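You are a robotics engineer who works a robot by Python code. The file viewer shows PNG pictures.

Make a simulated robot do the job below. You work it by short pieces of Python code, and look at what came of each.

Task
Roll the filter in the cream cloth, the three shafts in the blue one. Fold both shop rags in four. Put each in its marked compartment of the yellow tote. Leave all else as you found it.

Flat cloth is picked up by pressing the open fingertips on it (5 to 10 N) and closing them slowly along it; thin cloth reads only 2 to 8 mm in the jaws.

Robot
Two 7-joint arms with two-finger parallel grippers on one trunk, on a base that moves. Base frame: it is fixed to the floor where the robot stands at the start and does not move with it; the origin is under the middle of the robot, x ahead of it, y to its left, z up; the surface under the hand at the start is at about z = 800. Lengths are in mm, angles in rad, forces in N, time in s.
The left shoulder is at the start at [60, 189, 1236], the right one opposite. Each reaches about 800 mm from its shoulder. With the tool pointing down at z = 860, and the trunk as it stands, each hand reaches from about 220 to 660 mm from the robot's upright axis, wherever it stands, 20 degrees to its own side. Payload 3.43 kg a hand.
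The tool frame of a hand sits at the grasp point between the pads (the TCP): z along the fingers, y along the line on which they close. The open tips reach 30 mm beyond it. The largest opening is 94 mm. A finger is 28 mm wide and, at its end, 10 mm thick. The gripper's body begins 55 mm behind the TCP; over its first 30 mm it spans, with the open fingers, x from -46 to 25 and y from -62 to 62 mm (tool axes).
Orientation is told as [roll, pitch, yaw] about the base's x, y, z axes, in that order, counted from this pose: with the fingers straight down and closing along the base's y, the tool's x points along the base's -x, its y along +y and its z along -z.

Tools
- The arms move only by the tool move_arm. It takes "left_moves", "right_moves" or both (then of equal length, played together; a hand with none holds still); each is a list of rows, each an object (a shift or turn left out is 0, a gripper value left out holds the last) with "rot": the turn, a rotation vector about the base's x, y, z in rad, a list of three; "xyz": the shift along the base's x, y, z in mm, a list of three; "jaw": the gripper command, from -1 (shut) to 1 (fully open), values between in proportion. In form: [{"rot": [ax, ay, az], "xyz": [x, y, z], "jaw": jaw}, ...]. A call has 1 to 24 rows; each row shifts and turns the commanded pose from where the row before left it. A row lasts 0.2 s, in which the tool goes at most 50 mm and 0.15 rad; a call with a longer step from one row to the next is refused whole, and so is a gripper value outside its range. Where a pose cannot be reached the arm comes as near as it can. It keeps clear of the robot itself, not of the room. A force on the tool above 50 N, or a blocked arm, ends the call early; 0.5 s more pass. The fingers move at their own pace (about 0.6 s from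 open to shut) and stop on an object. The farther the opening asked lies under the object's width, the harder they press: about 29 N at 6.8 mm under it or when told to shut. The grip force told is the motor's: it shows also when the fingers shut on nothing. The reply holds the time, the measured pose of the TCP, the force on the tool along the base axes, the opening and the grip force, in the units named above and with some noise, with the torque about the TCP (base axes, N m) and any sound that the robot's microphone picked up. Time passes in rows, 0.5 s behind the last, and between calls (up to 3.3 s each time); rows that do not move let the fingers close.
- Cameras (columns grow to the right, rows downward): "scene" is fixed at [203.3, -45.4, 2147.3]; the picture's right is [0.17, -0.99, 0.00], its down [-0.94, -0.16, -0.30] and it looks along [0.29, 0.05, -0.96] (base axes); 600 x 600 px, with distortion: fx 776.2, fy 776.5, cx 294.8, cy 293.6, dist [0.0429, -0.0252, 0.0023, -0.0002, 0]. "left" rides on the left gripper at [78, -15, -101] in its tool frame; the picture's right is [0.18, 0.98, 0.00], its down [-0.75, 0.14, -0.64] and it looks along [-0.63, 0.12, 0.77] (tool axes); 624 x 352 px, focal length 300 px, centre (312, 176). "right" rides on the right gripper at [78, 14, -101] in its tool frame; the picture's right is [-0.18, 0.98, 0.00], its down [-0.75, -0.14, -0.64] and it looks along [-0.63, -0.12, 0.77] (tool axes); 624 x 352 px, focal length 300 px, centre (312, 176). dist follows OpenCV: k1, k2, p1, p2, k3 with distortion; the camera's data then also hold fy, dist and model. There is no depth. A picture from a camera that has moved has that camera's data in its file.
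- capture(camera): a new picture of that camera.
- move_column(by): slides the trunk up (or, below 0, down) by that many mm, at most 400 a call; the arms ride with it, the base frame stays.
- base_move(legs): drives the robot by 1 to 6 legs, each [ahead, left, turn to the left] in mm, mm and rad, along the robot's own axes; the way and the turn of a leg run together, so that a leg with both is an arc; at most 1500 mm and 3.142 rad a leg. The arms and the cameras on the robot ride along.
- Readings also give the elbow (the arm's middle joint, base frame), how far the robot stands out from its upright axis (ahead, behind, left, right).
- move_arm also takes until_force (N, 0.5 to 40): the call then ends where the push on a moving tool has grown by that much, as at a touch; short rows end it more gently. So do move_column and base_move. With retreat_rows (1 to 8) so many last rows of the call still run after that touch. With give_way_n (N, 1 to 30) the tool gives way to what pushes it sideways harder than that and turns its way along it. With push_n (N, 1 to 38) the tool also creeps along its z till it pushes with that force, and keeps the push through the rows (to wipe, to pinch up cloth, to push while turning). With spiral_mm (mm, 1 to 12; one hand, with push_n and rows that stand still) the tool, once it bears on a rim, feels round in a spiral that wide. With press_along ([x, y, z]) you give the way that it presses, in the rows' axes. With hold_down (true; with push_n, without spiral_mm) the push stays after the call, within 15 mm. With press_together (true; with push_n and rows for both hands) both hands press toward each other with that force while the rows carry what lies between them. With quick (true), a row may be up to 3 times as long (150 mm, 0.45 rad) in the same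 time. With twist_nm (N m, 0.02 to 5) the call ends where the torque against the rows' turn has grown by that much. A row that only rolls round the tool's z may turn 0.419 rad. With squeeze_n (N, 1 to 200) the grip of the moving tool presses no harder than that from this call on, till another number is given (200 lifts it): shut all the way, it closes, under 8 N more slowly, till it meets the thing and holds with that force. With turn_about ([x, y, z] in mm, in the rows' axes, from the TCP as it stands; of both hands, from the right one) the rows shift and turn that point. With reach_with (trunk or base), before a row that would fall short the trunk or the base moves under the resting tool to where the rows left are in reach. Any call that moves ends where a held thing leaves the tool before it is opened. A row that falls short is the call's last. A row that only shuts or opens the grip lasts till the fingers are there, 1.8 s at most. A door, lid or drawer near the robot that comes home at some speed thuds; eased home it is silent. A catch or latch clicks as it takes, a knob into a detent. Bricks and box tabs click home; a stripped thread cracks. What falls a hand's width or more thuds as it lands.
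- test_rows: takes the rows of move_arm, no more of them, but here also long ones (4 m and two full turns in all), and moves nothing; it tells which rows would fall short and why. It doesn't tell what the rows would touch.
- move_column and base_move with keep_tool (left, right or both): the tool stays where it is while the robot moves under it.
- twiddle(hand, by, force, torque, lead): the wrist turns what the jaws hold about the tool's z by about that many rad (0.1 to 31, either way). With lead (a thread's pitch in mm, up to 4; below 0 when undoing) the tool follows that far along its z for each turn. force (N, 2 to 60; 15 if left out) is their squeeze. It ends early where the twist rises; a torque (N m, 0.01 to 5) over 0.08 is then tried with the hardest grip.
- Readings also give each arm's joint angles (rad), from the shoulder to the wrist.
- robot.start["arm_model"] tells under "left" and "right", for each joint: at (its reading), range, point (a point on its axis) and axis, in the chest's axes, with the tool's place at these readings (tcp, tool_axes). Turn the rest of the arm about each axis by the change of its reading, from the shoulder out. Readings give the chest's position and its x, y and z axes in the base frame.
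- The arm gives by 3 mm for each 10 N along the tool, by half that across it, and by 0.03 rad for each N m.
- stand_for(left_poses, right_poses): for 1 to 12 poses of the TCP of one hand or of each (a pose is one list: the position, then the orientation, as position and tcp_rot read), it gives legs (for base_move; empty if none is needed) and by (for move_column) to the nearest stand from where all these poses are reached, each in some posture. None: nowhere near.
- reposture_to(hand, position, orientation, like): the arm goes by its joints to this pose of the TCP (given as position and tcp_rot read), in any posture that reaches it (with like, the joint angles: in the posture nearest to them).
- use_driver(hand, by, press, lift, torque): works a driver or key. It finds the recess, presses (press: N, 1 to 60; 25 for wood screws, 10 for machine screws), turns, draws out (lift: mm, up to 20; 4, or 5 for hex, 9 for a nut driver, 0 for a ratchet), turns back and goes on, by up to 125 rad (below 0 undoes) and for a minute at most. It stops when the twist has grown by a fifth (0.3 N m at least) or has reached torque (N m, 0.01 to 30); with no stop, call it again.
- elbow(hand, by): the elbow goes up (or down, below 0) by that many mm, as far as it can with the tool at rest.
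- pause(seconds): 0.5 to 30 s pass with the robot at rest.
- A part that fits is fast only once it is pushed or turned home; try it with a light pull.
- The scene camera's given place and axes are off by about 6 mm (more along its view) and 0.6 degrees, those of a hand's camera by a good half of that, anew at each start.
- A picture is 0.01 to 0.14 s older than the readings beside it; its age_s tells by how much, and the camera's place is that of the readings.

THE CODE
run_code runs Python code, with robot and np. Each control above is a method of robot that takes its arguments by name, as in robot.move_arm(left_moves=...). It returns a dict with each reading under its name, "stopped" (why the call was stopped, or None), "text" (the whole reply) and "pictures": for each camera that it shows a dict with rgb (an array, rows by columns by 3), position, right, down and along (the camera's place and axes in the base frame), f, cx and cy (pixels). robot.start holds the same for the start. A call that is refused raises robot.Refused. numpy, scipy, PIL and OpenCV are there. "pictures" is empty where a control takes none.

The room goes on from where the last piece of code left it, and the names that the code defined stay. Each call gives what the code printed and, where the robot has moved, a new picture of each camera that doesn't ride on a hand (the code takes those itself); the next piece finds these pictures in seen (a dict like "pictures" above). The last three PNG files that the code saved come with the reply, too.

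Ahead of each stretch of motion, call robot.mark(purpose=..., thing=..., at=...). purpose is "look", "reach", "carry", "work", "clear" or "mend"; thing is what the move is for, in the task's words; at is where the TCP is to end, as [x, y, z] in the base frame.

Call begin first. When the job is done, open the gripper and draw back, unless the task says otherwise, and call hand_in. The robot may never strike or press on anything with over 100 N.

Request:
begin()

```text
The code runs in /workdir/runs/start0.
time_s: 0.0
left_position: [408.4, 54.6, 1024.6]
left_tcp_rot: [0.005, 0.009, -0.004]
left_force: [0.0, 0.0, 0.0]
left_moment: [0.0, 0.0, 0.0]
left_width: 94.1
left_finger_force: 0.0
left_joint angles: [-0.37, 0.469, 0.401, 1.78, -0.005, 0.497, 0.37]
left_elbow: [260.9, 110.9, 1452.9]
right_position: [358.4, -214.9, 1043.3]
right_tcp_rot: [-0.002, -0.005, 0.002]
right_force: [0.0, 0.0, 0.0]
right_moment: [0.0, 0.0, 0.0]
right_width: 94.1
right_finger_force: 0.0
right_joint angles: [0.086, 0.316, 0.33, 2.154, -0.003, 0.335, -0.084]
right_elbow: [232.1, -203.9, 1493.0]
trunk travel left (down, up): [-808.0, 182.0]
robot x, y, heading: [0.7, -4.1, -0.002]
stands out: [460.0, 230.0, 270.0, 280.0]
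chest position: [1.8, -0.5, 1235.5]
chest axes: [[1.0, 0.0, -0.0015], [0.0, 1.0, 0.0005], [0.0015, -0.0005, 1.0]]
at 0 s; pictures: scene
```

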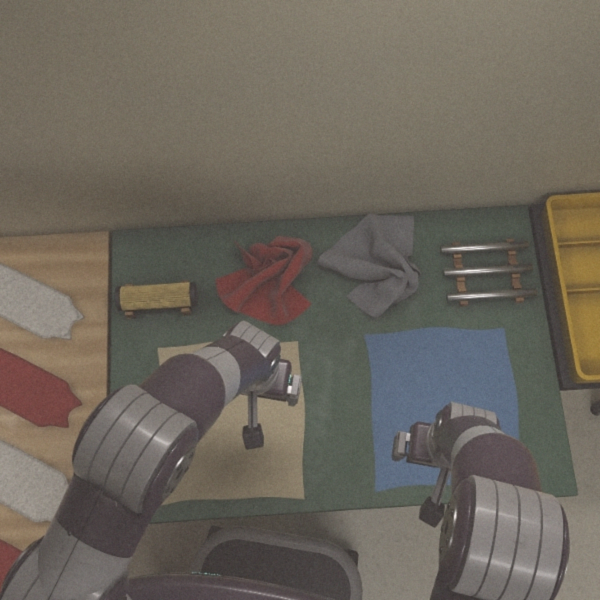

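```python
from PIL import Image
import cv2, json
print(robot.start.keys())
print(robot.start['text'])
print(robot.start['arm_model'])
def save(p,name,s=2):
    im=Image.fromarray(p['rgb']); im=im.resize((im.width*s,im.height*s),Image.LANCZOS); im.save(name)
for c in ['scene','left','right']:
    r=robot.capture(camera=c)
    p=r['pictures'][c]
    print({k:v for k,v in p.items() if k!='rgb'})
    save(p,c+'.png')
```

```text
dict_keys(['stopped', 'text', 'time_s', 'left_position', 'left_tcp_rot', 'left_force', 'left_moment', 'left_width', 'left_finger_force', 'left_joint angles', 'left_elbow', 'right_position', 'right_tcp_rot', 'right_force', 'right_moment', 'right_width', 'right_finger_force', 'right_joint angles', 'right_elbow', 'trunk travel left (down, up)', 'robot x, y, heading', 'stands out', 'chest position', 'chest axes', 'pictures', 'arm_model'])
time_s: 0.0
left_position: [408.4, 54.6, 1024.6]
left_tcp_rot: [0.005, 0.009, -0.004]
left_force: [0.0, 0.0, 0.0]
left_moment: [0.0, 0.0, 0.0]
left_width: 94.1
left_finger_force: 0.0
left_joint angles: [-0.37, 0.469, 0.401, 1.78, -0.005, 0.497, 0.37]
left_elbow: [260.9, 110.9, 1452.9]
right_position: [358.4, -214.9, 1043.3]
right_tcp_rot: [-0.002, -0.005, 0.002]
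right_force: [0.0, 0.0, 0.0]
right_moment: [0.0, 0.0, 0.0]
right_width: 94.1
right_finger_force: 0.0
right_joint angles: [0.086, 0.316, 0.33, 2.154, -0.003, 0.335, -0.084]
right_elbow: [232.1, -203.9, 1493.0]
trunk travel left (down, up): [-808.0, 182.0]
robot x, y, heading: [0.7, -4.1, -0.002]
stands out: [460.0, 230.0, 270.0, 280.0]
chest position: [1.8, -0.5, 1235.5]
chest axes: [[1.0, 0.0, -0.0015], [0.0, 1.0, 0.0005], [0.0015, -0.0005, 1.0]]
{'left': {'at': [-0.36949, 0.46949, 0.4023, 1.78024, -0.00454, 0.49829, 0.37053], 'range': [[-2.25147, 2.25147], [-0.31416, 2.70526], [-0.45379, 1.65806], [0.03491, 2.56563], [-2.86234, 2.86234], [-2.00713, 0.95993], [-3.00197, 3.00197]], 'point': [[58.3, 189.4, -99.6], [58.1, 189.4, 0.4], [124.9, 163.6, 142.1], [258.9, 111.7, 217.9], [325.5, 85.9, 158.0], [406.4, 54.5, -4.2], [406.0, 54.9, -74.2]], 'axis': [[-0.0015, 0.0005, 1.0], [0.3612, 0.9325, 0.0001], [0.3612, 0.9325, 0.0001], [0.3612, 0.9325, 0.0001], [-0.4399, 0.1703, 0.8817], [0.3649, 0.9311, 0.0022], [0.0057, -0.0046, 1.0]], 'slides': [False, False, False, False, False, False, False], 'tcp': [405.3, 55.5, -209.2], 'tool_axes': [[-1.0, 0.003, 0.0057], [0.003, 1.0, 0.0046], [-0.0057, 0.0046, -1.0]]}, 'right': {'at': [0.08517, 0.3166, 0.32917, 2.15304, -0.00419, 0.3351, -0.0836], 'range': [[-2.25147, 2.25147], [-0.31416, 2.70526], [-0.45379, 1.65806], [0.03491, 2.56563], [-2.86234, 2.86234], [-2.00713, 0.95993], [-3.00197, 3.00197]], 'point': [[58.3, -188.3, -99.4], [58.1, -188.2, 0.6], [107.2, -192.4, 151.5], [229.8, -202.8, 257.6], [291.4, -208.1, 187.9], [353.3, -213.4, 14.7], [353.9, -213.6, -55.3]], 'axis': [[0.0015, -0.0005, -1.0], [0.085, 0.9964, -0.0004], [0.085, 0.9964, -0.0004], [0.085, 0.9964, -0.0004], [0.3363, -0.029, -0.9413], [0.0811, 0.9967, -0.0018], [0.009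, -0.0025, -1.0]], 'slides': [False, False, False, False, False, False, False], 'tcp': [355.1, -213.9, -190.3], 'tool_axes': [[-1.0, -0.0024, -0.009], [-0.0024, 1.0, -0.0025], [0.009, -0.0025, -1.0]]}}
{'position': array([ 203.3,  -45.4, 2147.3]), 'right': array([ 0.1702, -0.9854,  0.    ]), 'down': array([-0.9415, -0.1626, -0.2953]), 'along': array([ 0.291 ,  0.0503, -0.9554]), 'f': 776.2, 'cx': 294.8, 'cy': 293.6, 'fy': 776.5, 'dist': array([ 0.0429, -0.0252,  0.0023, -0.0002,  0.    ]), 'model': 'radial', 'age_s': 0.042}
{'position': array([ 331.3,   39.7, 1126.5]), 'right': array([-0.1823,  0.9832,  0.0078]), 'down': array([0.7594, 0.1358, 0.6363]), 'along': array([ 0.6245,  0.1219, -0.7714]), 'f': 300.0, 'cx': 312.0, 'cy': 176.0, 'age_s': 0.048}
{'position': array([ 279.9, -199.1, 1144.1]), 'right': array([1.804e-01, 9.835e-01, 4.000e-04]), 'down': array([ 0.7503, -0.1379,  0.6465]), 'along': array([ 0.636 , -0.1164, -0.7628]), 'f': 300.0, 'cx': 312.0, 'cy': 176.0, 'age_s': 0.039}
at 0 s; pictures: scene.png, left.png, right.png
```

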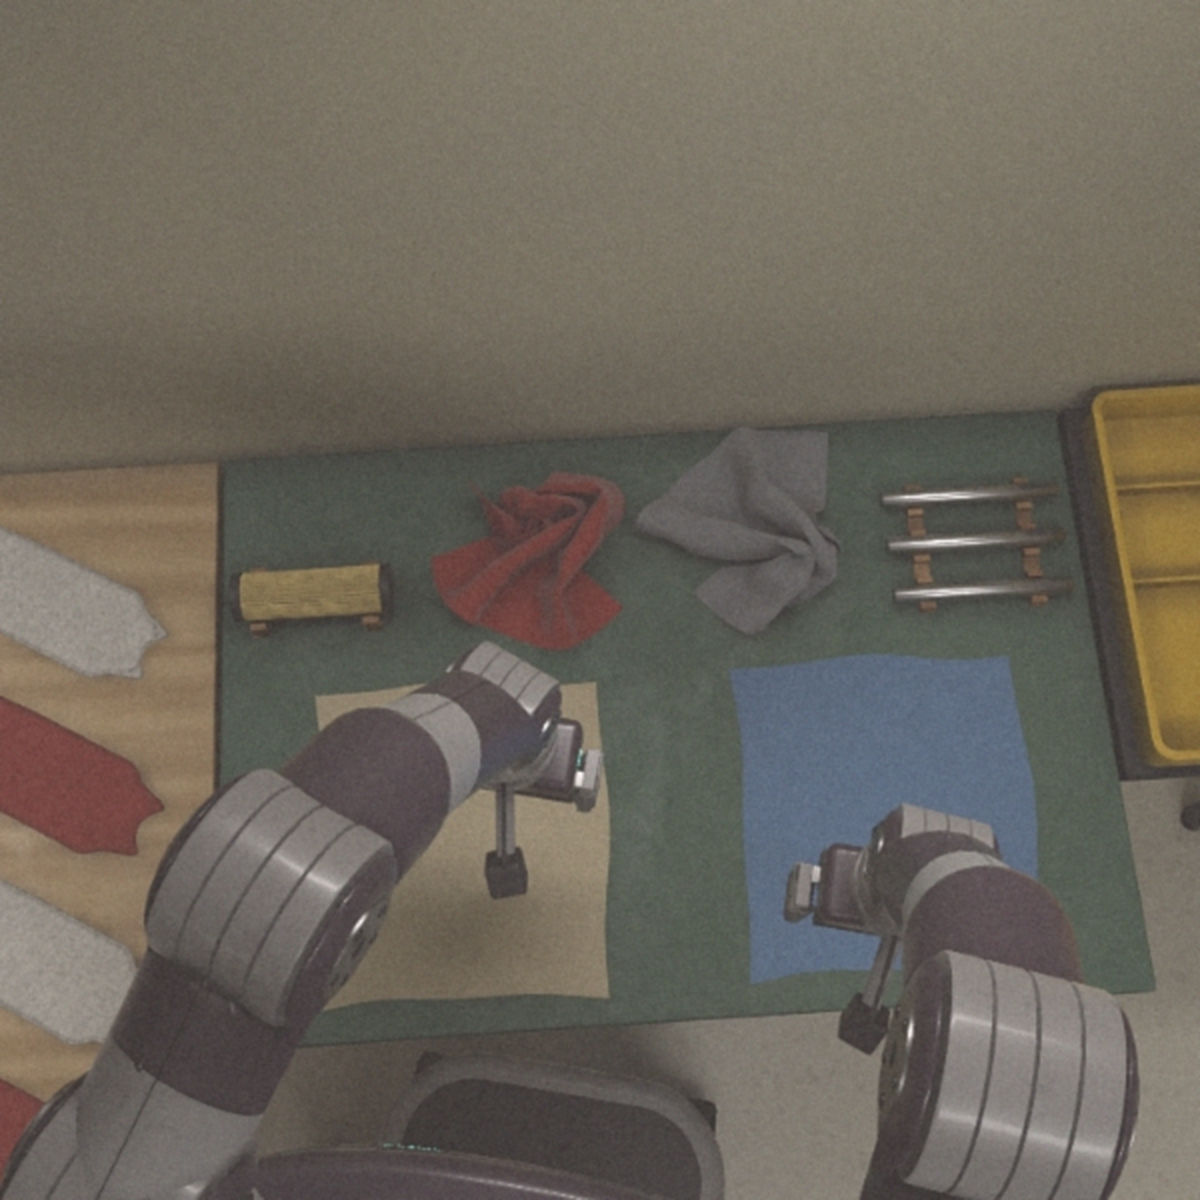

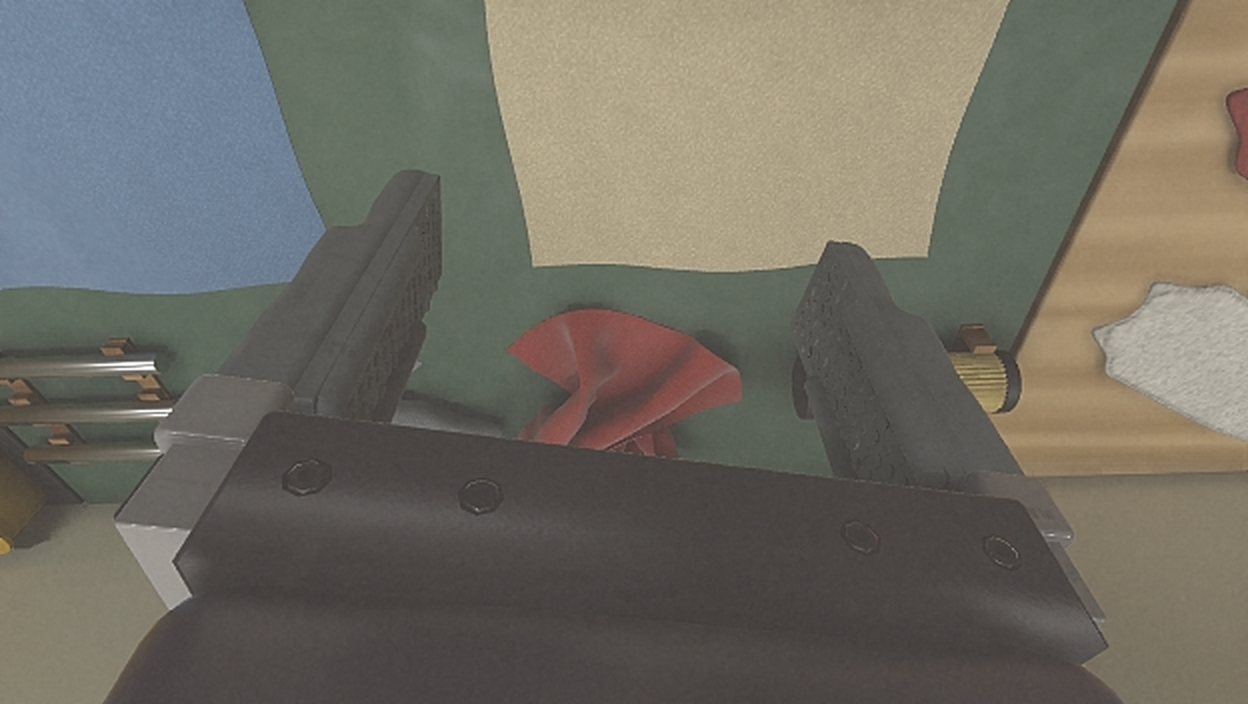

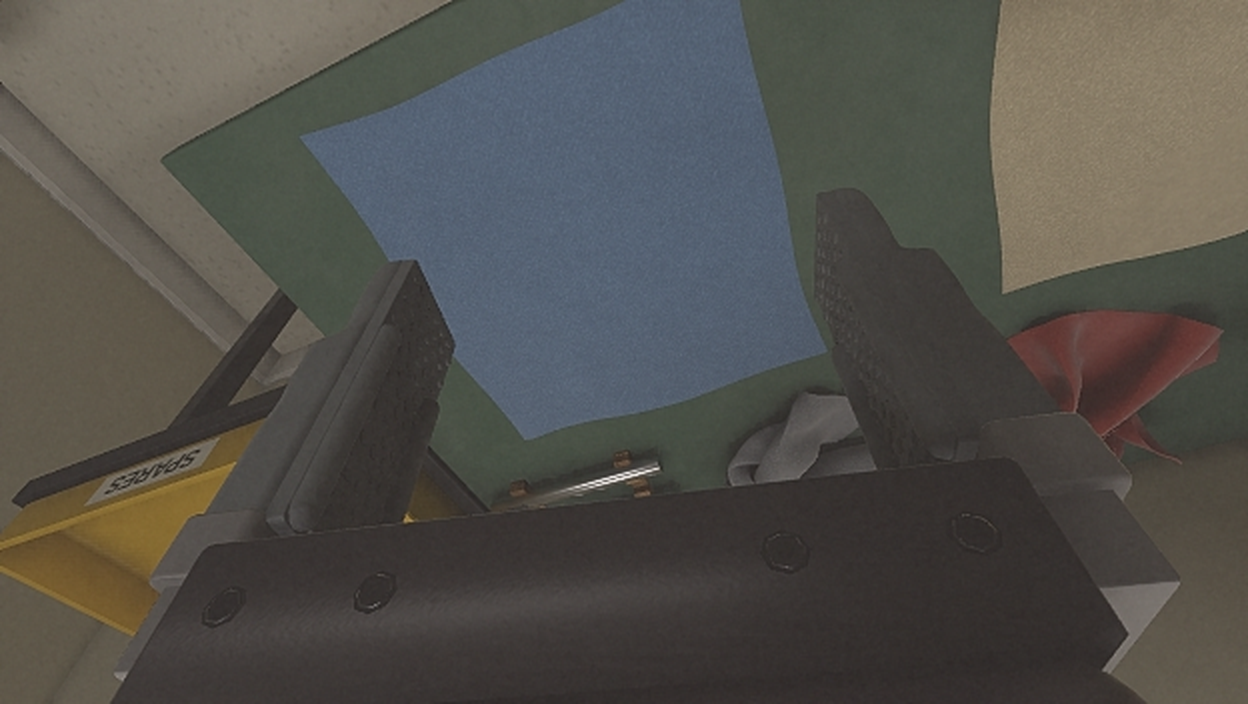

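```python
from scipy.spatial.transform import Rotation as Rot
from PIL import ImageDraw
def cap(c,n=1):
    ps=[robot.capture(camera=c)['pictures'][c] for _ in range(n)]
    p=dict(ps[-1]); p['rgb']=np.mean([q['rgb'].astype(float) for q in ps],0).round().astype(np.uint8)
    return p
def proj(p,P):
    P=np.asarray(P,float); d=P-p['position']
    x=d@p['right']; y=d@p['down']; z=d@p['along']
    z=np.where(z>1,z,np.nan)
    x=x/z;y=y/z
    if 'dist' in p and p['dist'] is not None:
        k1,k2,p1,p2,k3=p['dist']; r2=x*x+y*y; k=1+k1*r2+k2*r2*r2+k3*r2**3
        x,y=x*k+2*p1*x*y+p2*(r2+2*x*x), y*k+p1*(r2+2*y*y)+2*p2*x*y
    return np.stack([p['cx']+p['f']*x,p['cy']+p.get('fy',p['f'])*y],-1)
def ray(p,u,v):
    x=(u-p['cx'])/p['f']; y=(v-p['cy'])/p.get('fy',p['f'])
    if 'dist' in p and p['dist'] is not None:
        q=cv2.undistortPoints(np.array([[[x,y]]],float),np.eye(3),np.array(p['dist']))[0,0]; x,y=q
    d=p['along']+x*p['right']+y*p['down']; return d/np.linalg.norm(d)
def bp(p,u,v,z=800):
    d=ray(p,u,v); t=(z-p['position'][2])/d[2]; return p['position']+t*d
def tri(obs):
    A=np.zeros((3,3));b=np.zeros(3)
    for p,u,v in obs:
        d=ray(p,u,v);M=np.eye(3)-np.outer(d,d);A+=M;b+=M@p['position']
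    X=np.linalg.solve(A,b)
    return X,[np.round(proj(p,X)-[u,v],1) for p,u,v in obs]
def ortho(p,name,x0,x1,y0,y1,z=800,s=1.0,grid=50,gain=1.3,marks=None):
    # up=+x, left=+y
    xs=x1-np.arange(int((x1-x0)*s))/s; ys=y1-np.arange(int((y1-y0)*s))/s
    X,Y=np.meshgrid(xs,ys,indexing='ij')
    uv=np.nan_to_num(proj(p,np.stack([X,Y,np.full_like(X,z)],-1)),nan=-10).astype(np.float32)
    im=cv2.remap(p['rgb'],uv[...,0],uv[...,1],cv2.INTER_CUBIC)
    im=np.clip(im.astype(float)*gain,0,255).astype(np.uint8)
    I=Image.fromarray(im);D=ImageDraw.Draw(I,'RGBA')
    if grid:
        for x in np.arange(np.ceil(x0/grid)*grid,x1,grid):
            D.line([(0,(x1-x)*s),(I.width,(x1-x)*s)],fill=(255,255,255,50));D.text((2,(x1-x)*s),str(int(x)),fill=(255,255,0,255))
        for y in np.arange(np.ceil(y0/grid)*grid,y1,grid):
            D.line([((y1-y)*s,0),((y1-y)*s,I.height)],fill=(255,255,255,50));D.text(((y1-y)*s+2,2),str(int(y)),fill=(255,255,0,255))
    for m in (marks or []):
        cx,cy=(y1-m[1])*s,(x1-m[0])*s; D.ellipse([cx-3,cy-3,cx+3,cy+3],outline=(255,0,255,255))
    if name: I.save(name)
    return I
def crop(p,name,u0,v0,u1,v1,s=4,gain=1.3,rot=False):
    im=np.clip(p['rgb'][v0:v1,u0:u1].astype(float)*gain,0,255).astype(np.uint8)
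    I=Image.fromarray(im).resize(((u1-u0)*s,(v1-v0)*s),Image.BICUBIC)
    if rot: I=I.rotate(180)
    I.save(name)
S0=cap('scene',8);L0=cap('left',4);R0=cap('right',4)
ortho(S0,'o.png',100,950,-650,600,s=1.1)
crop(S0,'c1.png',400,170,600,420,5)
crop(S0,'c2.png',200,200,440,340,5)
```

```text
at 0 s; pictures: o.png, c1.png, c2.png
```

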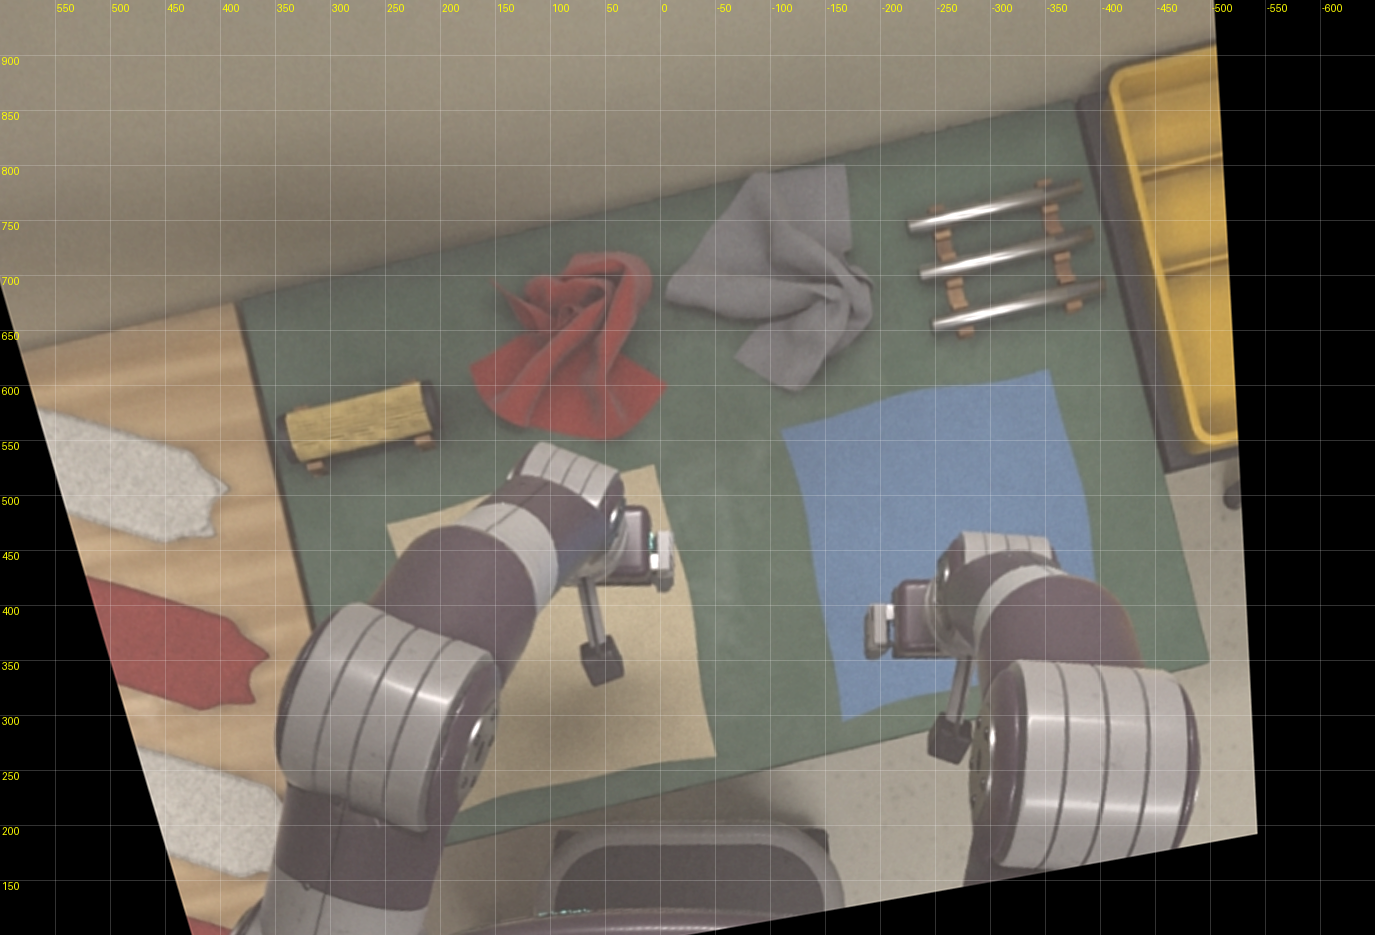

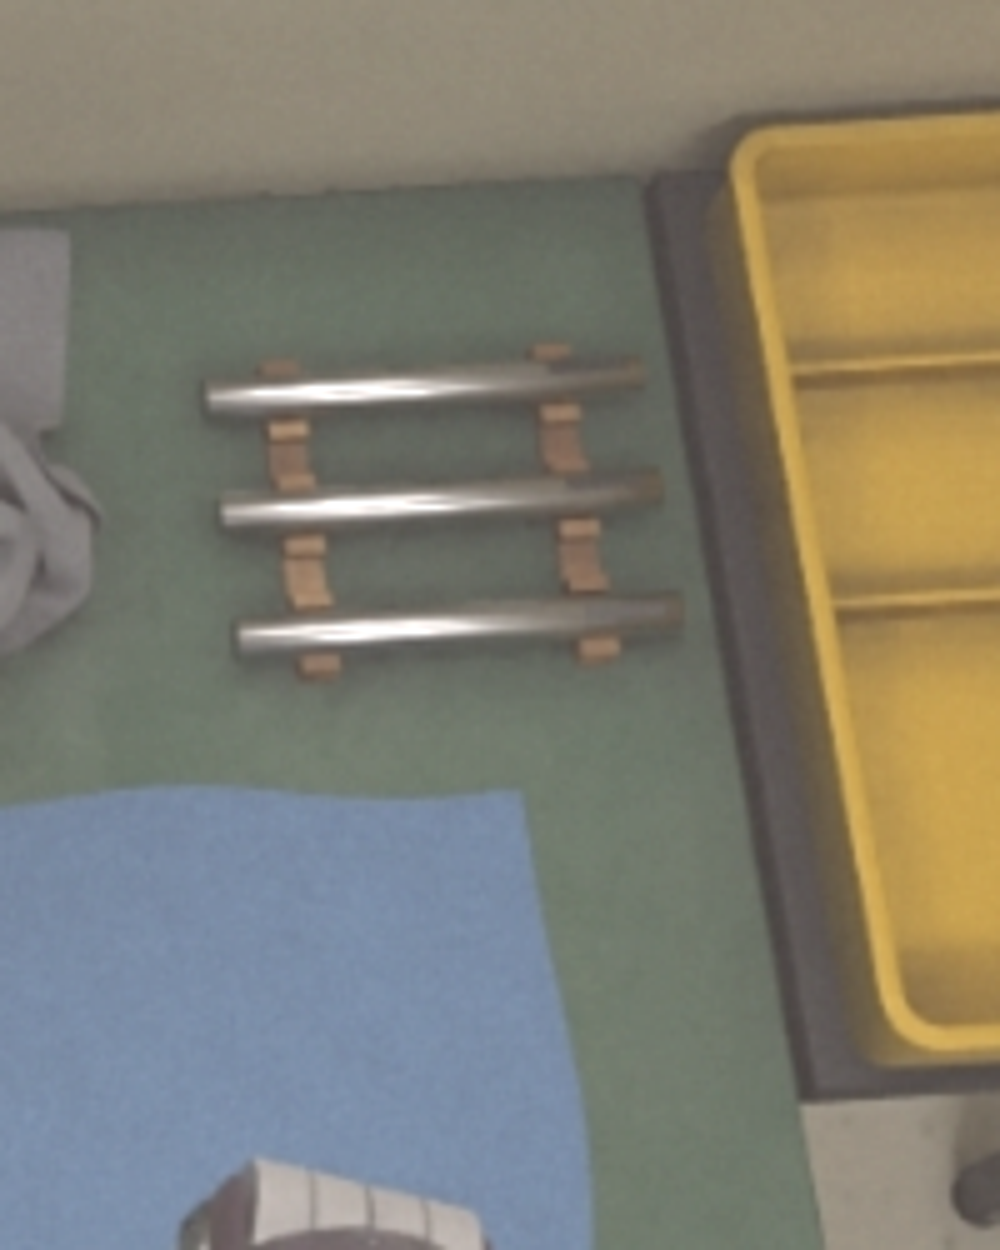

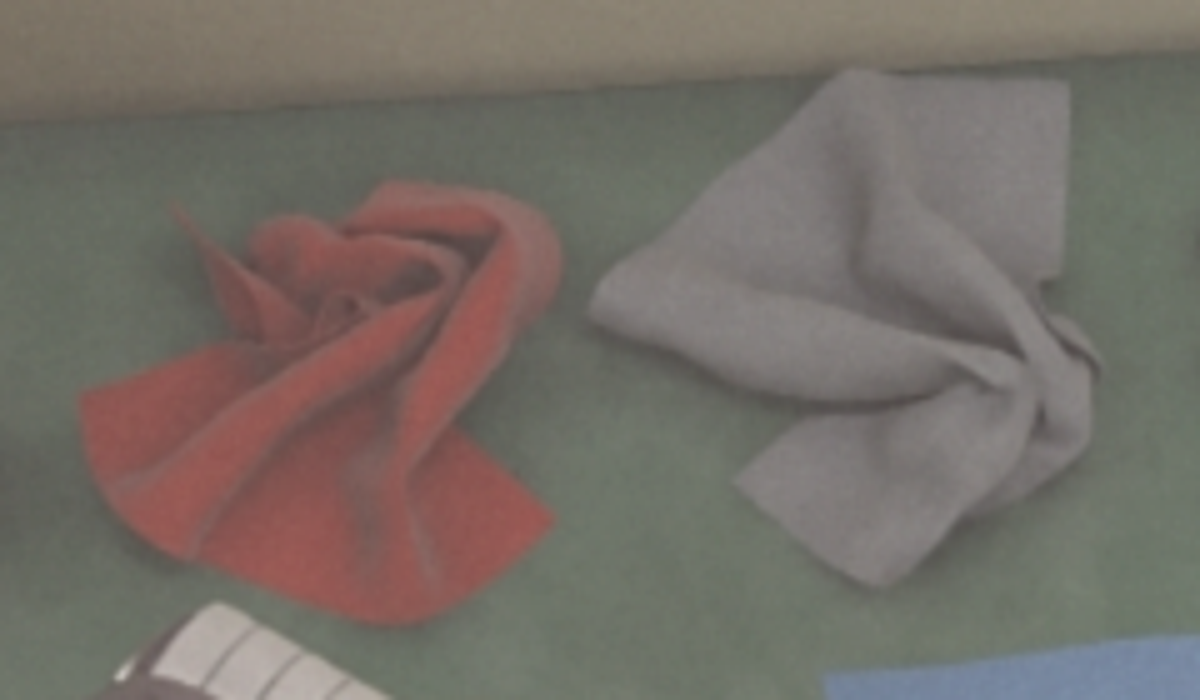

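```python
# coordinates from 2x pictures
def h(u,v): return (u/2-0.25,v/2-0.25)
pts={'cream FR':[(S0,*h(597,682)),(L0,*h(533,267)),(R0,*h(1002,294))],
'cream FL':[(S0,*h(316,696)),(L0,*h(929,256))],
'blue FL':[(S0,*h(731,670)),(R0,*h(826,351))],
'blue FR':[(S0,*h(1008,656)),(R0,*h(526,440))],
'mat NR':[(S0,*h(1155,991)),(R0,*h(162,159))],
'red R':[(S0,*h(622,608)),(L0,*h(506,350))],
'shaft1L':[(S0,*h(895,595)),(L0,*h(157,367)),(R0,*h(661,467))],
}
for k,o in pts.items():
    X,e=tri(o);print(k,X.round(1),e,[bp(p,u,v,800).round(0)[:2] for p,u,v in o])
ortho(L0,'oL.png',100,950,-650,600,s=1.1,gain=1.1)
ortho(R0,'oR.png',100,950,-850,400,s=1.1,gain=1.3)
crop(S0,'c1.png',100,265,220,335,9)
```

```text
cream FR [532.7   9.7 816. ] [array([-2.5, -5.2]), array([-11.2,   2.3]), array([  5.8, -10.5])] [array([528.,   5.]), array([537.,  22.]), array([562.,  16.])]
cream FL [466.8 239.6 836.9] [array([ 0.4, -0.5]), array([ 0.8, -0.7])] [array([473., 248.]), array([485., 265.])]
blue FL [ 549.  -112.5  845.7] [array([ 1.9, -0.7]), array([ 2.4, -1.5])] [array([ 559., -112.]), array([ 593., -103.])]
blue FR [ 602.9 -338.8  841.8] [array([-2.8, -1.1]), array([-3.3,  0.2])] [array([ 615., -353.]), array([ 648., -352.])]
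mat NR [ 358.5 -494.9  801.7] [array([-1.7, -7.2]), array([-9.1, -8.8])] [array([ 348., -499.]), array([ 370., -493.])]
red R [599.6   1.7 807.1] [array([-4.3, -1.8]), array([-5.8, -2.2])] [array([600.,  -6.]), array([608.,   9.])]
shaft1L [ 656.1 -236.5  821.1] [array([-3.9, -5.6]), array([-13.2,   3.7]), array([ 0.7, -9.1])] [array([ 654., -248.]), array([ 668., -235.]), array([ 705., -244.])]
at 0 s; pictures: oL.png, oR.png, c1.png
```

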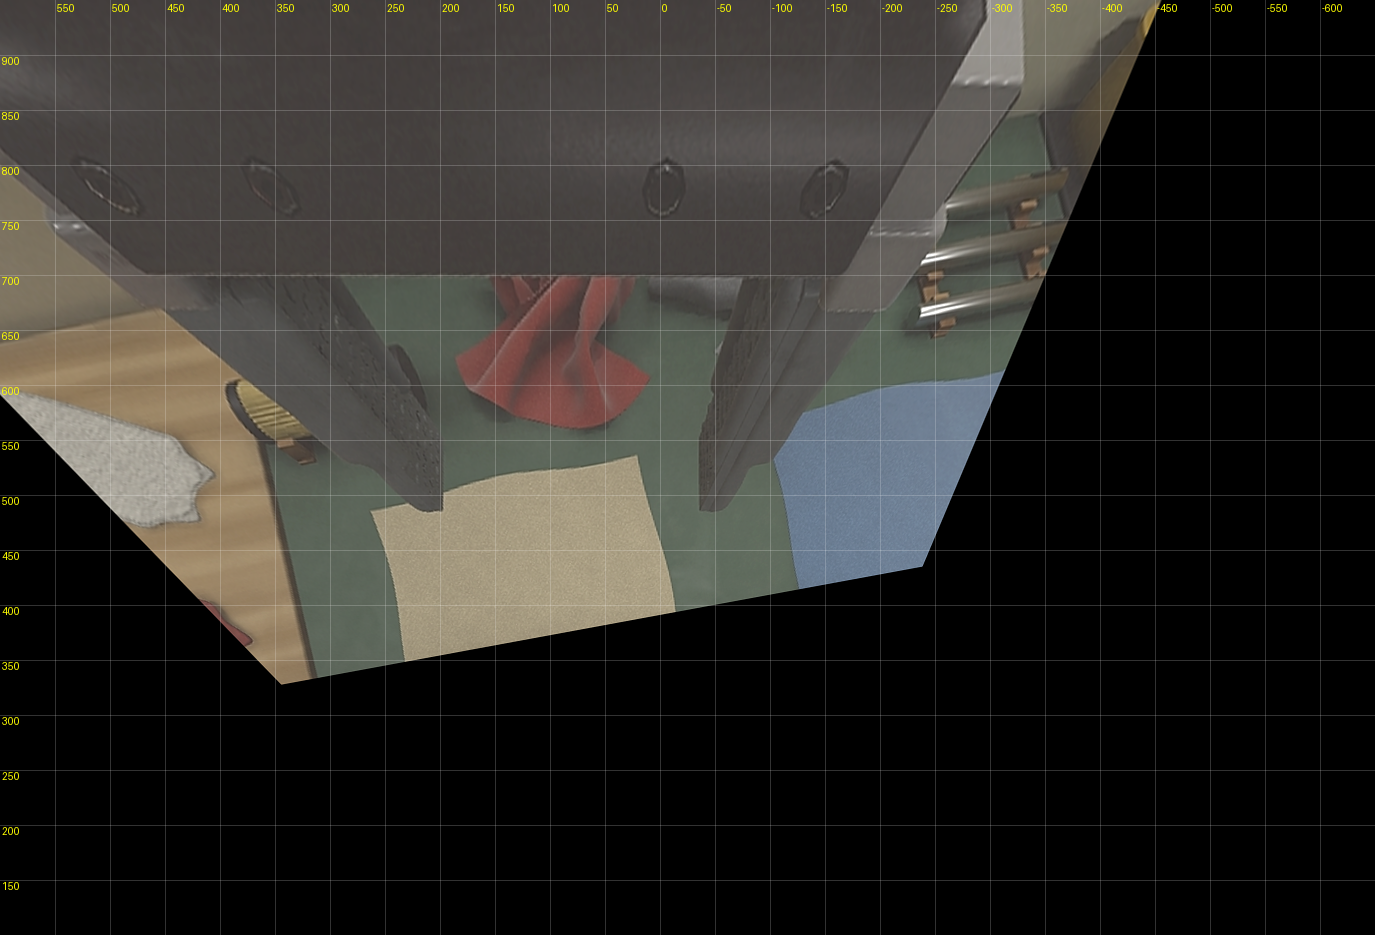

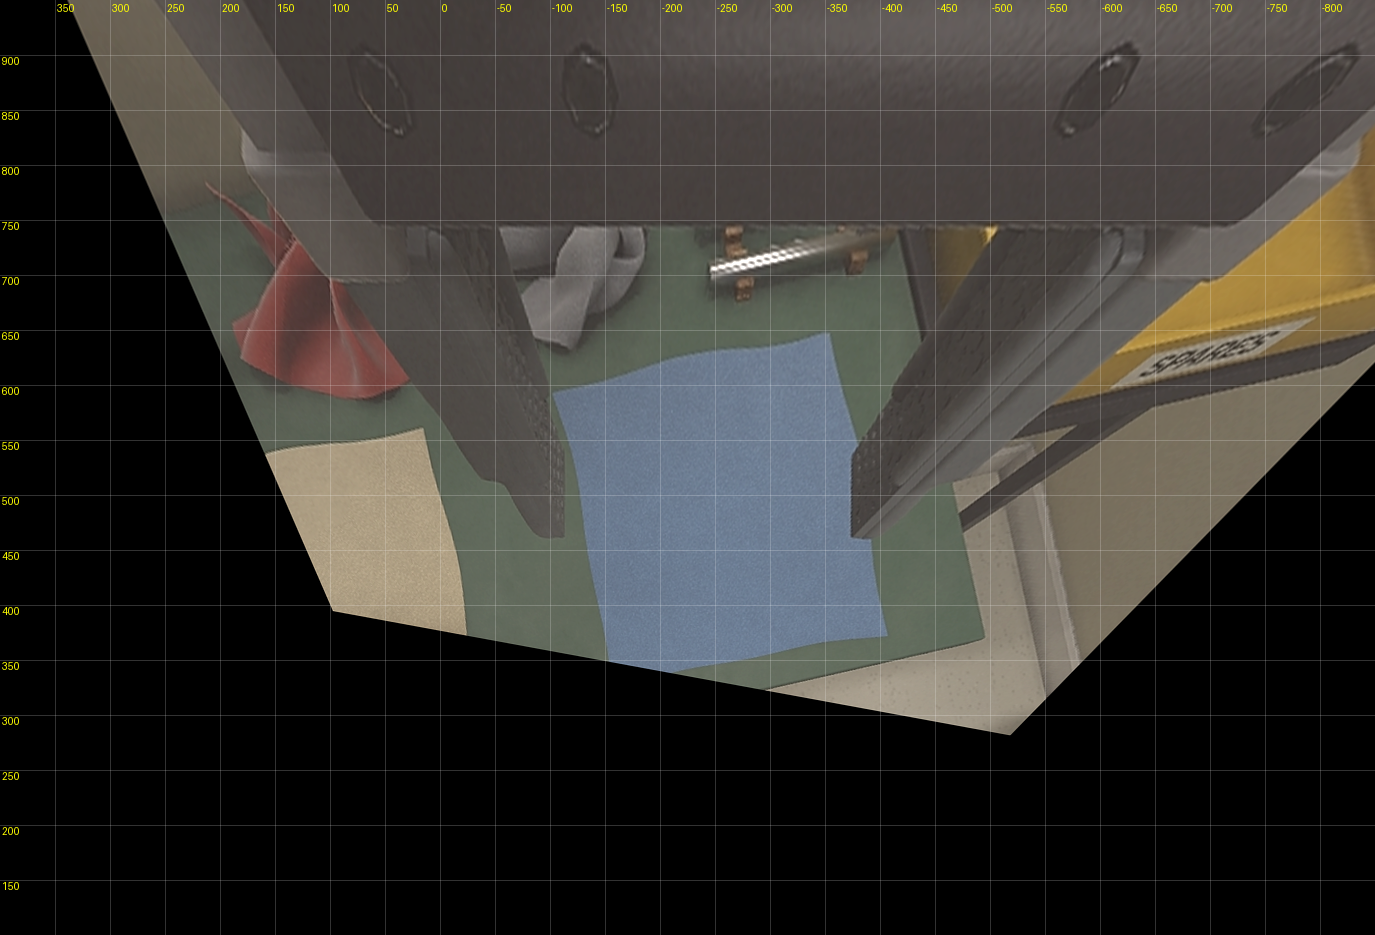

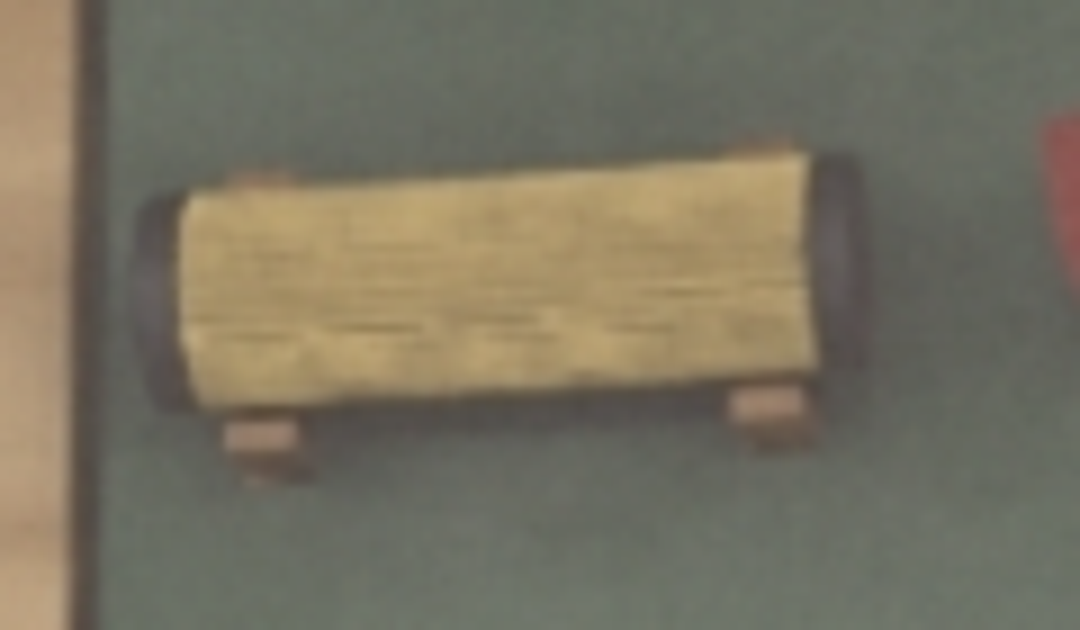

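```python
RD=np.diag([-1.,1,-1])
TH=np.radians(13.45)
def Rz(a): return Rot.from_euler('z',a).as_matrix()
def B(u,v,z): return Rz(TH)@np.array([u,v,z],float)
def Bi(P): return (np.asarray(P,float)@Rz(TH))
def rpy2R(r): return Rot.from_euler('xyz',r).as_matrix()@RD
def R2rpy(R): return Rot.from_matrix(R@RD).as_euler('xyz')
def ori(yaw=0,tu=0,tv=0):
    # yaw (deg) in bench frame; tu: tips lean toward +u (deg); tv: tips lean toward +v
    return Rz(TH)@Rot.from_euler('y',-np.radians(tu)).as_matrix()@Rot.from_euler('x',np.radians(tv)).as_matrix()@Rz(np.radians(yaw))@RD
ST=dict(robot.start)
def upd(r):
    for k,v in r.items():
        if k not in('pictures',): ST[k]=v
    return r
def pose(hd): return np.array(ST[hd+'_position'],float), rpy2R(ST[hd+'_tcp_rot'])
def jaw(w): return float(np.clip(w/47.0-1,-1,1))
def show(r=None):
    r=r or ST
    print('t',r['time_s'],'stopped',r.get('stopped'))
    for hd in('left','right'):
        R=Rz(-TH)@rpy2R(r[hd+'_tcp_rot'])
        print(' ',hd,'uvz',Bi(r[hd+'_position']).round(1),'rpy',np.degrees(R2rpy(R)).round(1),'F',Bi(r[hd+'_force']).round(1),'w',r[hd+'_width'],'g',r[hd+'_finger_force'])
    for l in r['text'].split('\n'):
        if not any(l.startswith(k) for k in('time_s','left_','right_','trunk','robot x','stands','chest')): print('  >',l)
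def rows_from(p0,R0_,seq):
    rows=[];p=p0;R=R0_
    for q,Q,w in seq:
        row={'xyz':[float(a) for a in q-p],'rot':[float(a) for a in Rot.from_matrix(Q@R.T).as_rotvec()]}
        if w is not None: row['jaw']=jaw(w)
        rows.append(row);p=q;R=Q
    return rows
def test(hd,wps):
    p,R=pose(hd)
    r=robot.test_rows(**{hd+'_moves':rows_from(p,R,[(q,Q,None) for q,Q in wps])})
    return r['text']
print(test('left',[(B(615,135,950),ori(-90)),(B(615,135,832),ori(-90)),(B(615,135,900),ori(-90)),(B(370,8,900),ori(-90)),(B(370,8,832),ori(-90)),(B(270,83,900),ori(-90)),(B(270,83,830),ori(-90))]))
print(test('right',[(B(270,-67,900),ori(90)),(B(270,-67,830),ori(90)),(B(420,-67,900),ori(90))]))
print(Bi(bp(S0,*h(1155,991))),Bi(bp(S0,*h(300,1046))),Bi(bp(S0,*h(220,462))),Bi(bp(S0,*h(1058,411))))
```

```text
every row is in reach
right hand would fall short: row 3 (row 3: the arm would meet the other arm; short by 154.0 mm and 0.0 rad; no clear posture reaches the last pose from here; it does with the base 71.0 mm ahead and 71.0 to the left; it does with the tool turned by [0.279, 0.454, 0.0] rad about the base axes; with reach_with the robot looks for a place from which the rows are in reach)
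[ 221.96525511 -565.99356966  800.        ] [222.28401745 146.97580268 800.        ] [746.89990741 217.59568178 800.        ] [ 748.28344675 -567.07299461  800.        ]
at 0 s; pictures: scene
```

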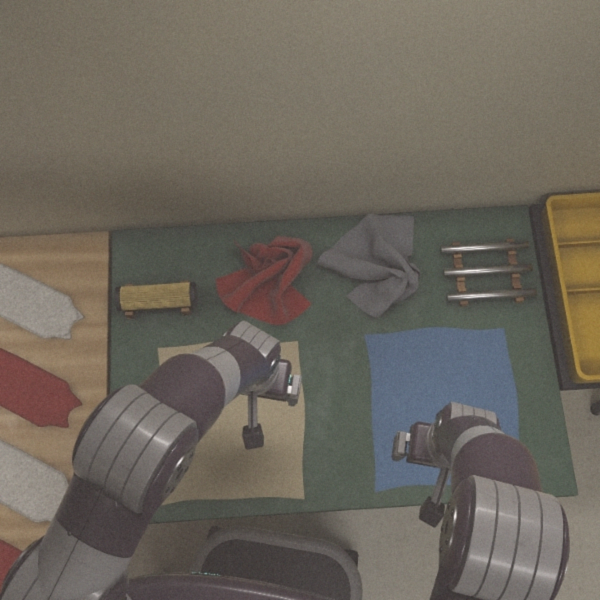

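```python
def test2(wl,wr):
    pl,Rl=pose('left');pr,Rr=pose('right')
    r=robot.test_rows(left_moves=rows_from(pl,Rl,[(q,Q,None) for q,Q in wl]),right_moves=rows_from(pr,Rr,[(q,Q,None) for q,Q in wr]))
    return r['text']
for d in (55,65,75,85,100):
  for yl,yr in((-90,90),(0,0)):
    print(d,yl,test2([(B(400,150,950),ori(yl)),(B(270,8+d,900),ori(yl)),(B(270,8+d,830),ori(yl)),(B(350,8+d,930),ori(yl)),(B(430,8+d,840),ori(yl))],
            [(B(300,-200,950),ori(yr)),(B(270,8-d,900),ori(yr)),(B(270,8-d,830),ori(yr)),(B(350,8-d,930),ori(yr)),(B(430,8-d,840),ori(yr))])[:260])
```

```text
55 -90 every row is in reach
55 0 every row is in reach
65 -90 every row is in reach
65 0 every row is in reach
75 -90 every row is in reach
75 0 every row is in reach
85 -90 every row is in reach
85 0 every row is in reach
100 -90 every row is in reach
100 0 every row is in reach
at 0 s; pictures: scene
```

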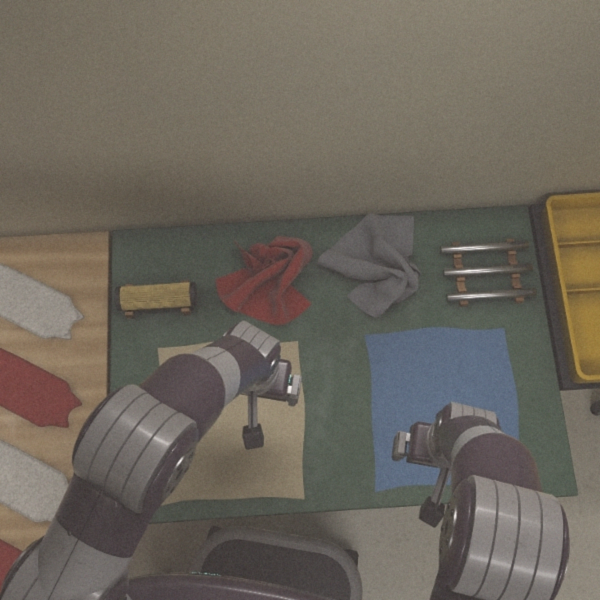

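```python
from scipy.spatial.transform import Slerp
LOG=[]
def path(p0,R0_,w0,wps,vmax=42,amax=0.135,n=None,blend=0.25):
    """wps: list of (pos,R,width). Smooth, corner-rounded path sampled to rows."""
    P=[np.array(p0,float)];Rs=[R0_];W=[w0]
    for q,Q,w in wps:
        P.append(np.array(q,float));Rs.append(Rs[-1] if Q is None else Q);W.append(W[-1] if w is None else w)
    cost=[max(np.linalg.norm(P[i+1]-P[i])/vmax,Rot.from_matrix(Rs[i+1]@Rs[i].T).magnitude()/amax,1e-3) for i in range(len(P)-1)]
    T=np.r_[0,np.cumsum(cost)]
    N=n or max(1,int(np.ceil(T[-1]+ (1.0 if T[-1]>2 else 0))))
    # trapezoid timing
    wgt=np.ones(N)
    if N>=4: wgt[0]=wgt[-1]=0.5
    ts=np.cumsum(wgt)/wgt.sum()*T[-1]; ts[-1]=T[-1]
    sl=Slerp(T,Rot.from_matrix(np.array(Rs)));P=np.array(P)
    seq=[]
    for t in ts:
        hw=min(0.9,t,T[-1]-t) if blend else 0
        tt=np.linspace(t-hw,t+hw,7)
        q=np.array([np.interp(tt,T,P[:,k]).mean() for k in range(3)])
        seq.append((q,sl(min(t,T[-1])).as_matrix(),None if W[0] is None else float(np.interp(t,T,W))))
    return seq
CW={'left':94.,'right':94.}
def run(seqs,starts=None,**kw):
    rows={}
    for hd,seq in seqs.items():
        p,R=(starts or {}).get(hd) or pose(hd)
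        rows[hd]=rows_from(p,R,seq)
    n=max(len(v) for v in rows.values())
    for hd in rows:
        rows[hd]+= [{'xyz':[0,0,0]}]*(n-len(rows[hd]))
    i=0
    while i<n:
        m=n-i if n-i<=24 else int(np.ceil((n-i)/np.ceil((n-i)/24)))
        r=upd(robot.move_arm(**{hd+'_moves':v[i:i+m] for hd,v in rows.items()},**kw))
        LOG.append(r['text']); i+=m
        if r['stopped']: break
    for hd,seq in seqs.items():
        ws=[w for _,_,w in seq if w is not None]
        if ws: CW[hd]=ws[-1]
    return r
def go(left=None,right=None,vmax=42,amax=0.135,blend=0.25,quiet=False,**kw):
    W={k:v for k,v in(('left',left),('right',right)) if v}
    n=max(len(path(*pose(hd),CW[hd],w,vmax,amax)) for hd,w in W.items())
    seqs={}
    for hd,w in W.items():
        s=path(*pose(hd),CW[hd],w,vmax,amax,n=n,blend=blend)
        if all(x[2] is None for x in w): s=[(q,Q,None) for q,Q,_ in s]
        seqs[hd]=s
    r=run(seqs,**kw)
    if not quiet: show(r)
    return r
def mark(purpose,thing,P): robot.mark(purpose=purpose,thing=thing,at=[float(a) for a in P])
PICS={}
def shot(c,key,n=3):
    p=cap(c,n)
    if c!='scene': p['tcp']=pose(c)
    p['cam']=c; PICS[key]=p; return p
S0['cam']='scene';L0['cam']='left';R0['cam']='right';L0['tcp']=pose('left');R0['tcp']=pose('right')
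PICS.update(S0=S0,L0=L0,R0=R0)
def hv(p,name,s=2,gain=1.15):
    Image.fromarray(np.clip(p['rgb']*float(gain),0,255).astype(np.uint8)).resize((p['rgb'].shape[1]*s,p['rgb'].shape[0]*s),Image.BICUBIC).save(name)
mark('reach','filter',B(615,140,830))
go(left=[(B(612,142,935),ori(-90),80)])
L1=shot('left','L1');hv(L1,'L1.png')
S1=shot('scene','S1',6)
```

```text
t 3.0 stopped None
  left uvz [611.6 142.4 934.1] rpy [ -0.2  -0.2 -89.8] F [-0.1 -0.3 -0.1] w 79.0 g 0.0
  right uvz [ 298.6 -291.4 1043.8] rpy [ -0.1  -0.3 -13.3] F [-0.1 -0.2  0. ] w 94.1 g 0.1
  > left joints allow a turn about the tool's z of: [1.396, -4.538]
at 3 s; pictures: scene, L1.png
```

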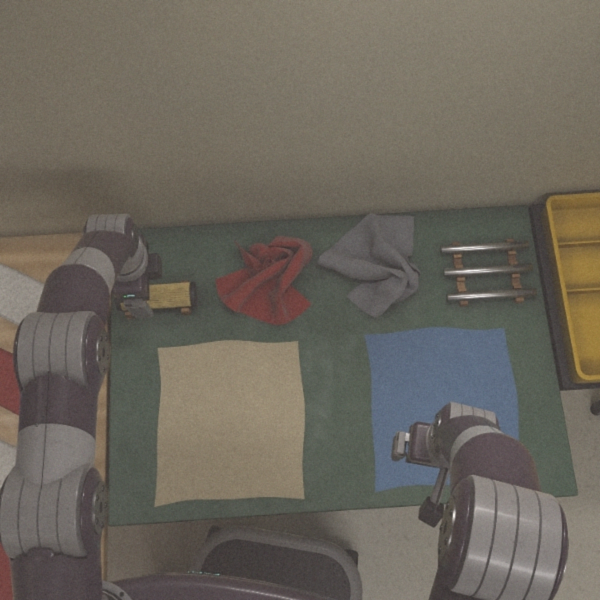

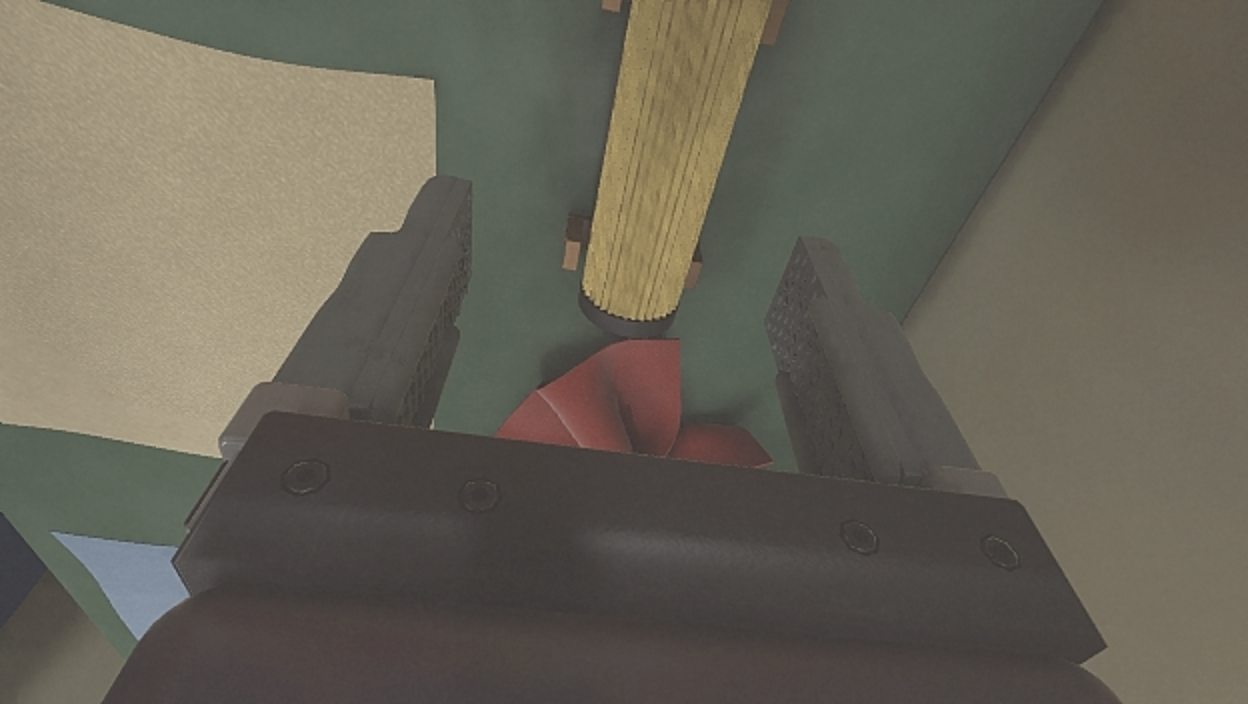

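```python
OBS={
'creamFL':[('S1',*h(316,696)),('L0',*h(929,256)),('L1',*h(434,80))],
'creamFR':[('S1',*h(597,682)),('L0',*h(533,267)),('R0',*h(1002,294))],
'blueNL':[('S1',*h(751,984)),('L1',*h(51,531))],
'blueFL':[('S1',*h(731,670)),('R0',*h(826,351))],
'blueFR':[('S1',*h(1008,656)),('R0',*h(526,440))],
'matNR':[('S1',*h(1155,991)),('R0',*h(162,159))],
'redL':[('S1',*h(432,558)),('L1',*h(680,339)),('L0',*h(741,400)),('R0',*h(1219,362))],
'redR':[('S1',*h(622,608)),('L0',*h(506,350))],
'redT':[('S1',*h(469,482)),('L1',*h(773,463)),('R0',*h(1182,463))],
}
def sheet(items,name,r=10,s=9,cols=6):
    n=len(items);W=(2*r+1)*s
    I=Image.new('RGB',(cols*(W+4),((n+cols-1)//cols)*(W+4)))
    for i,(lab,key,u,v) in enumerate(items):
        p=PICS[key];M=np.array([[1/s,0,u-(W/2-0.5)/s],[0,1/s,v-(W/2-0.5)/s]])
        im=cv2.warpAffine(p['rgb'],M,(W,W),flags=cv2.INTER_CUBIC|cv2.WARP_INVERSE_MAP).astype(float)
        lo,hi=np.percentile(im,1),np.percentile(im,99);im=np.clip((im-lo)/(hi-lo+1)*220+20,0,255).astype(np.uint8)
        J=Image.fromarray(im);D=ImageDraw.Draw(J);c=W/2
        for a,b in((-14,-5),(5,14)):
            D.line([(c+a,c),(c+b,c)],fill=(255,0,255));D.line([(c,c+a),(c,c+b)],fill=(255,0,255))
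        D.text((2,2),f'{lab} {key} {u:.1f},{v:.1f}',fill=(255,255,0))
        I.paste(J,((i%cols)*(W+4),(i//cols)*(W+4)))
    I.save(name)
sheet([(k,*o) for k,v in OBS.items() for o in v],'sh.png')
```

```text
at 3 s; pictures: sh.png
```

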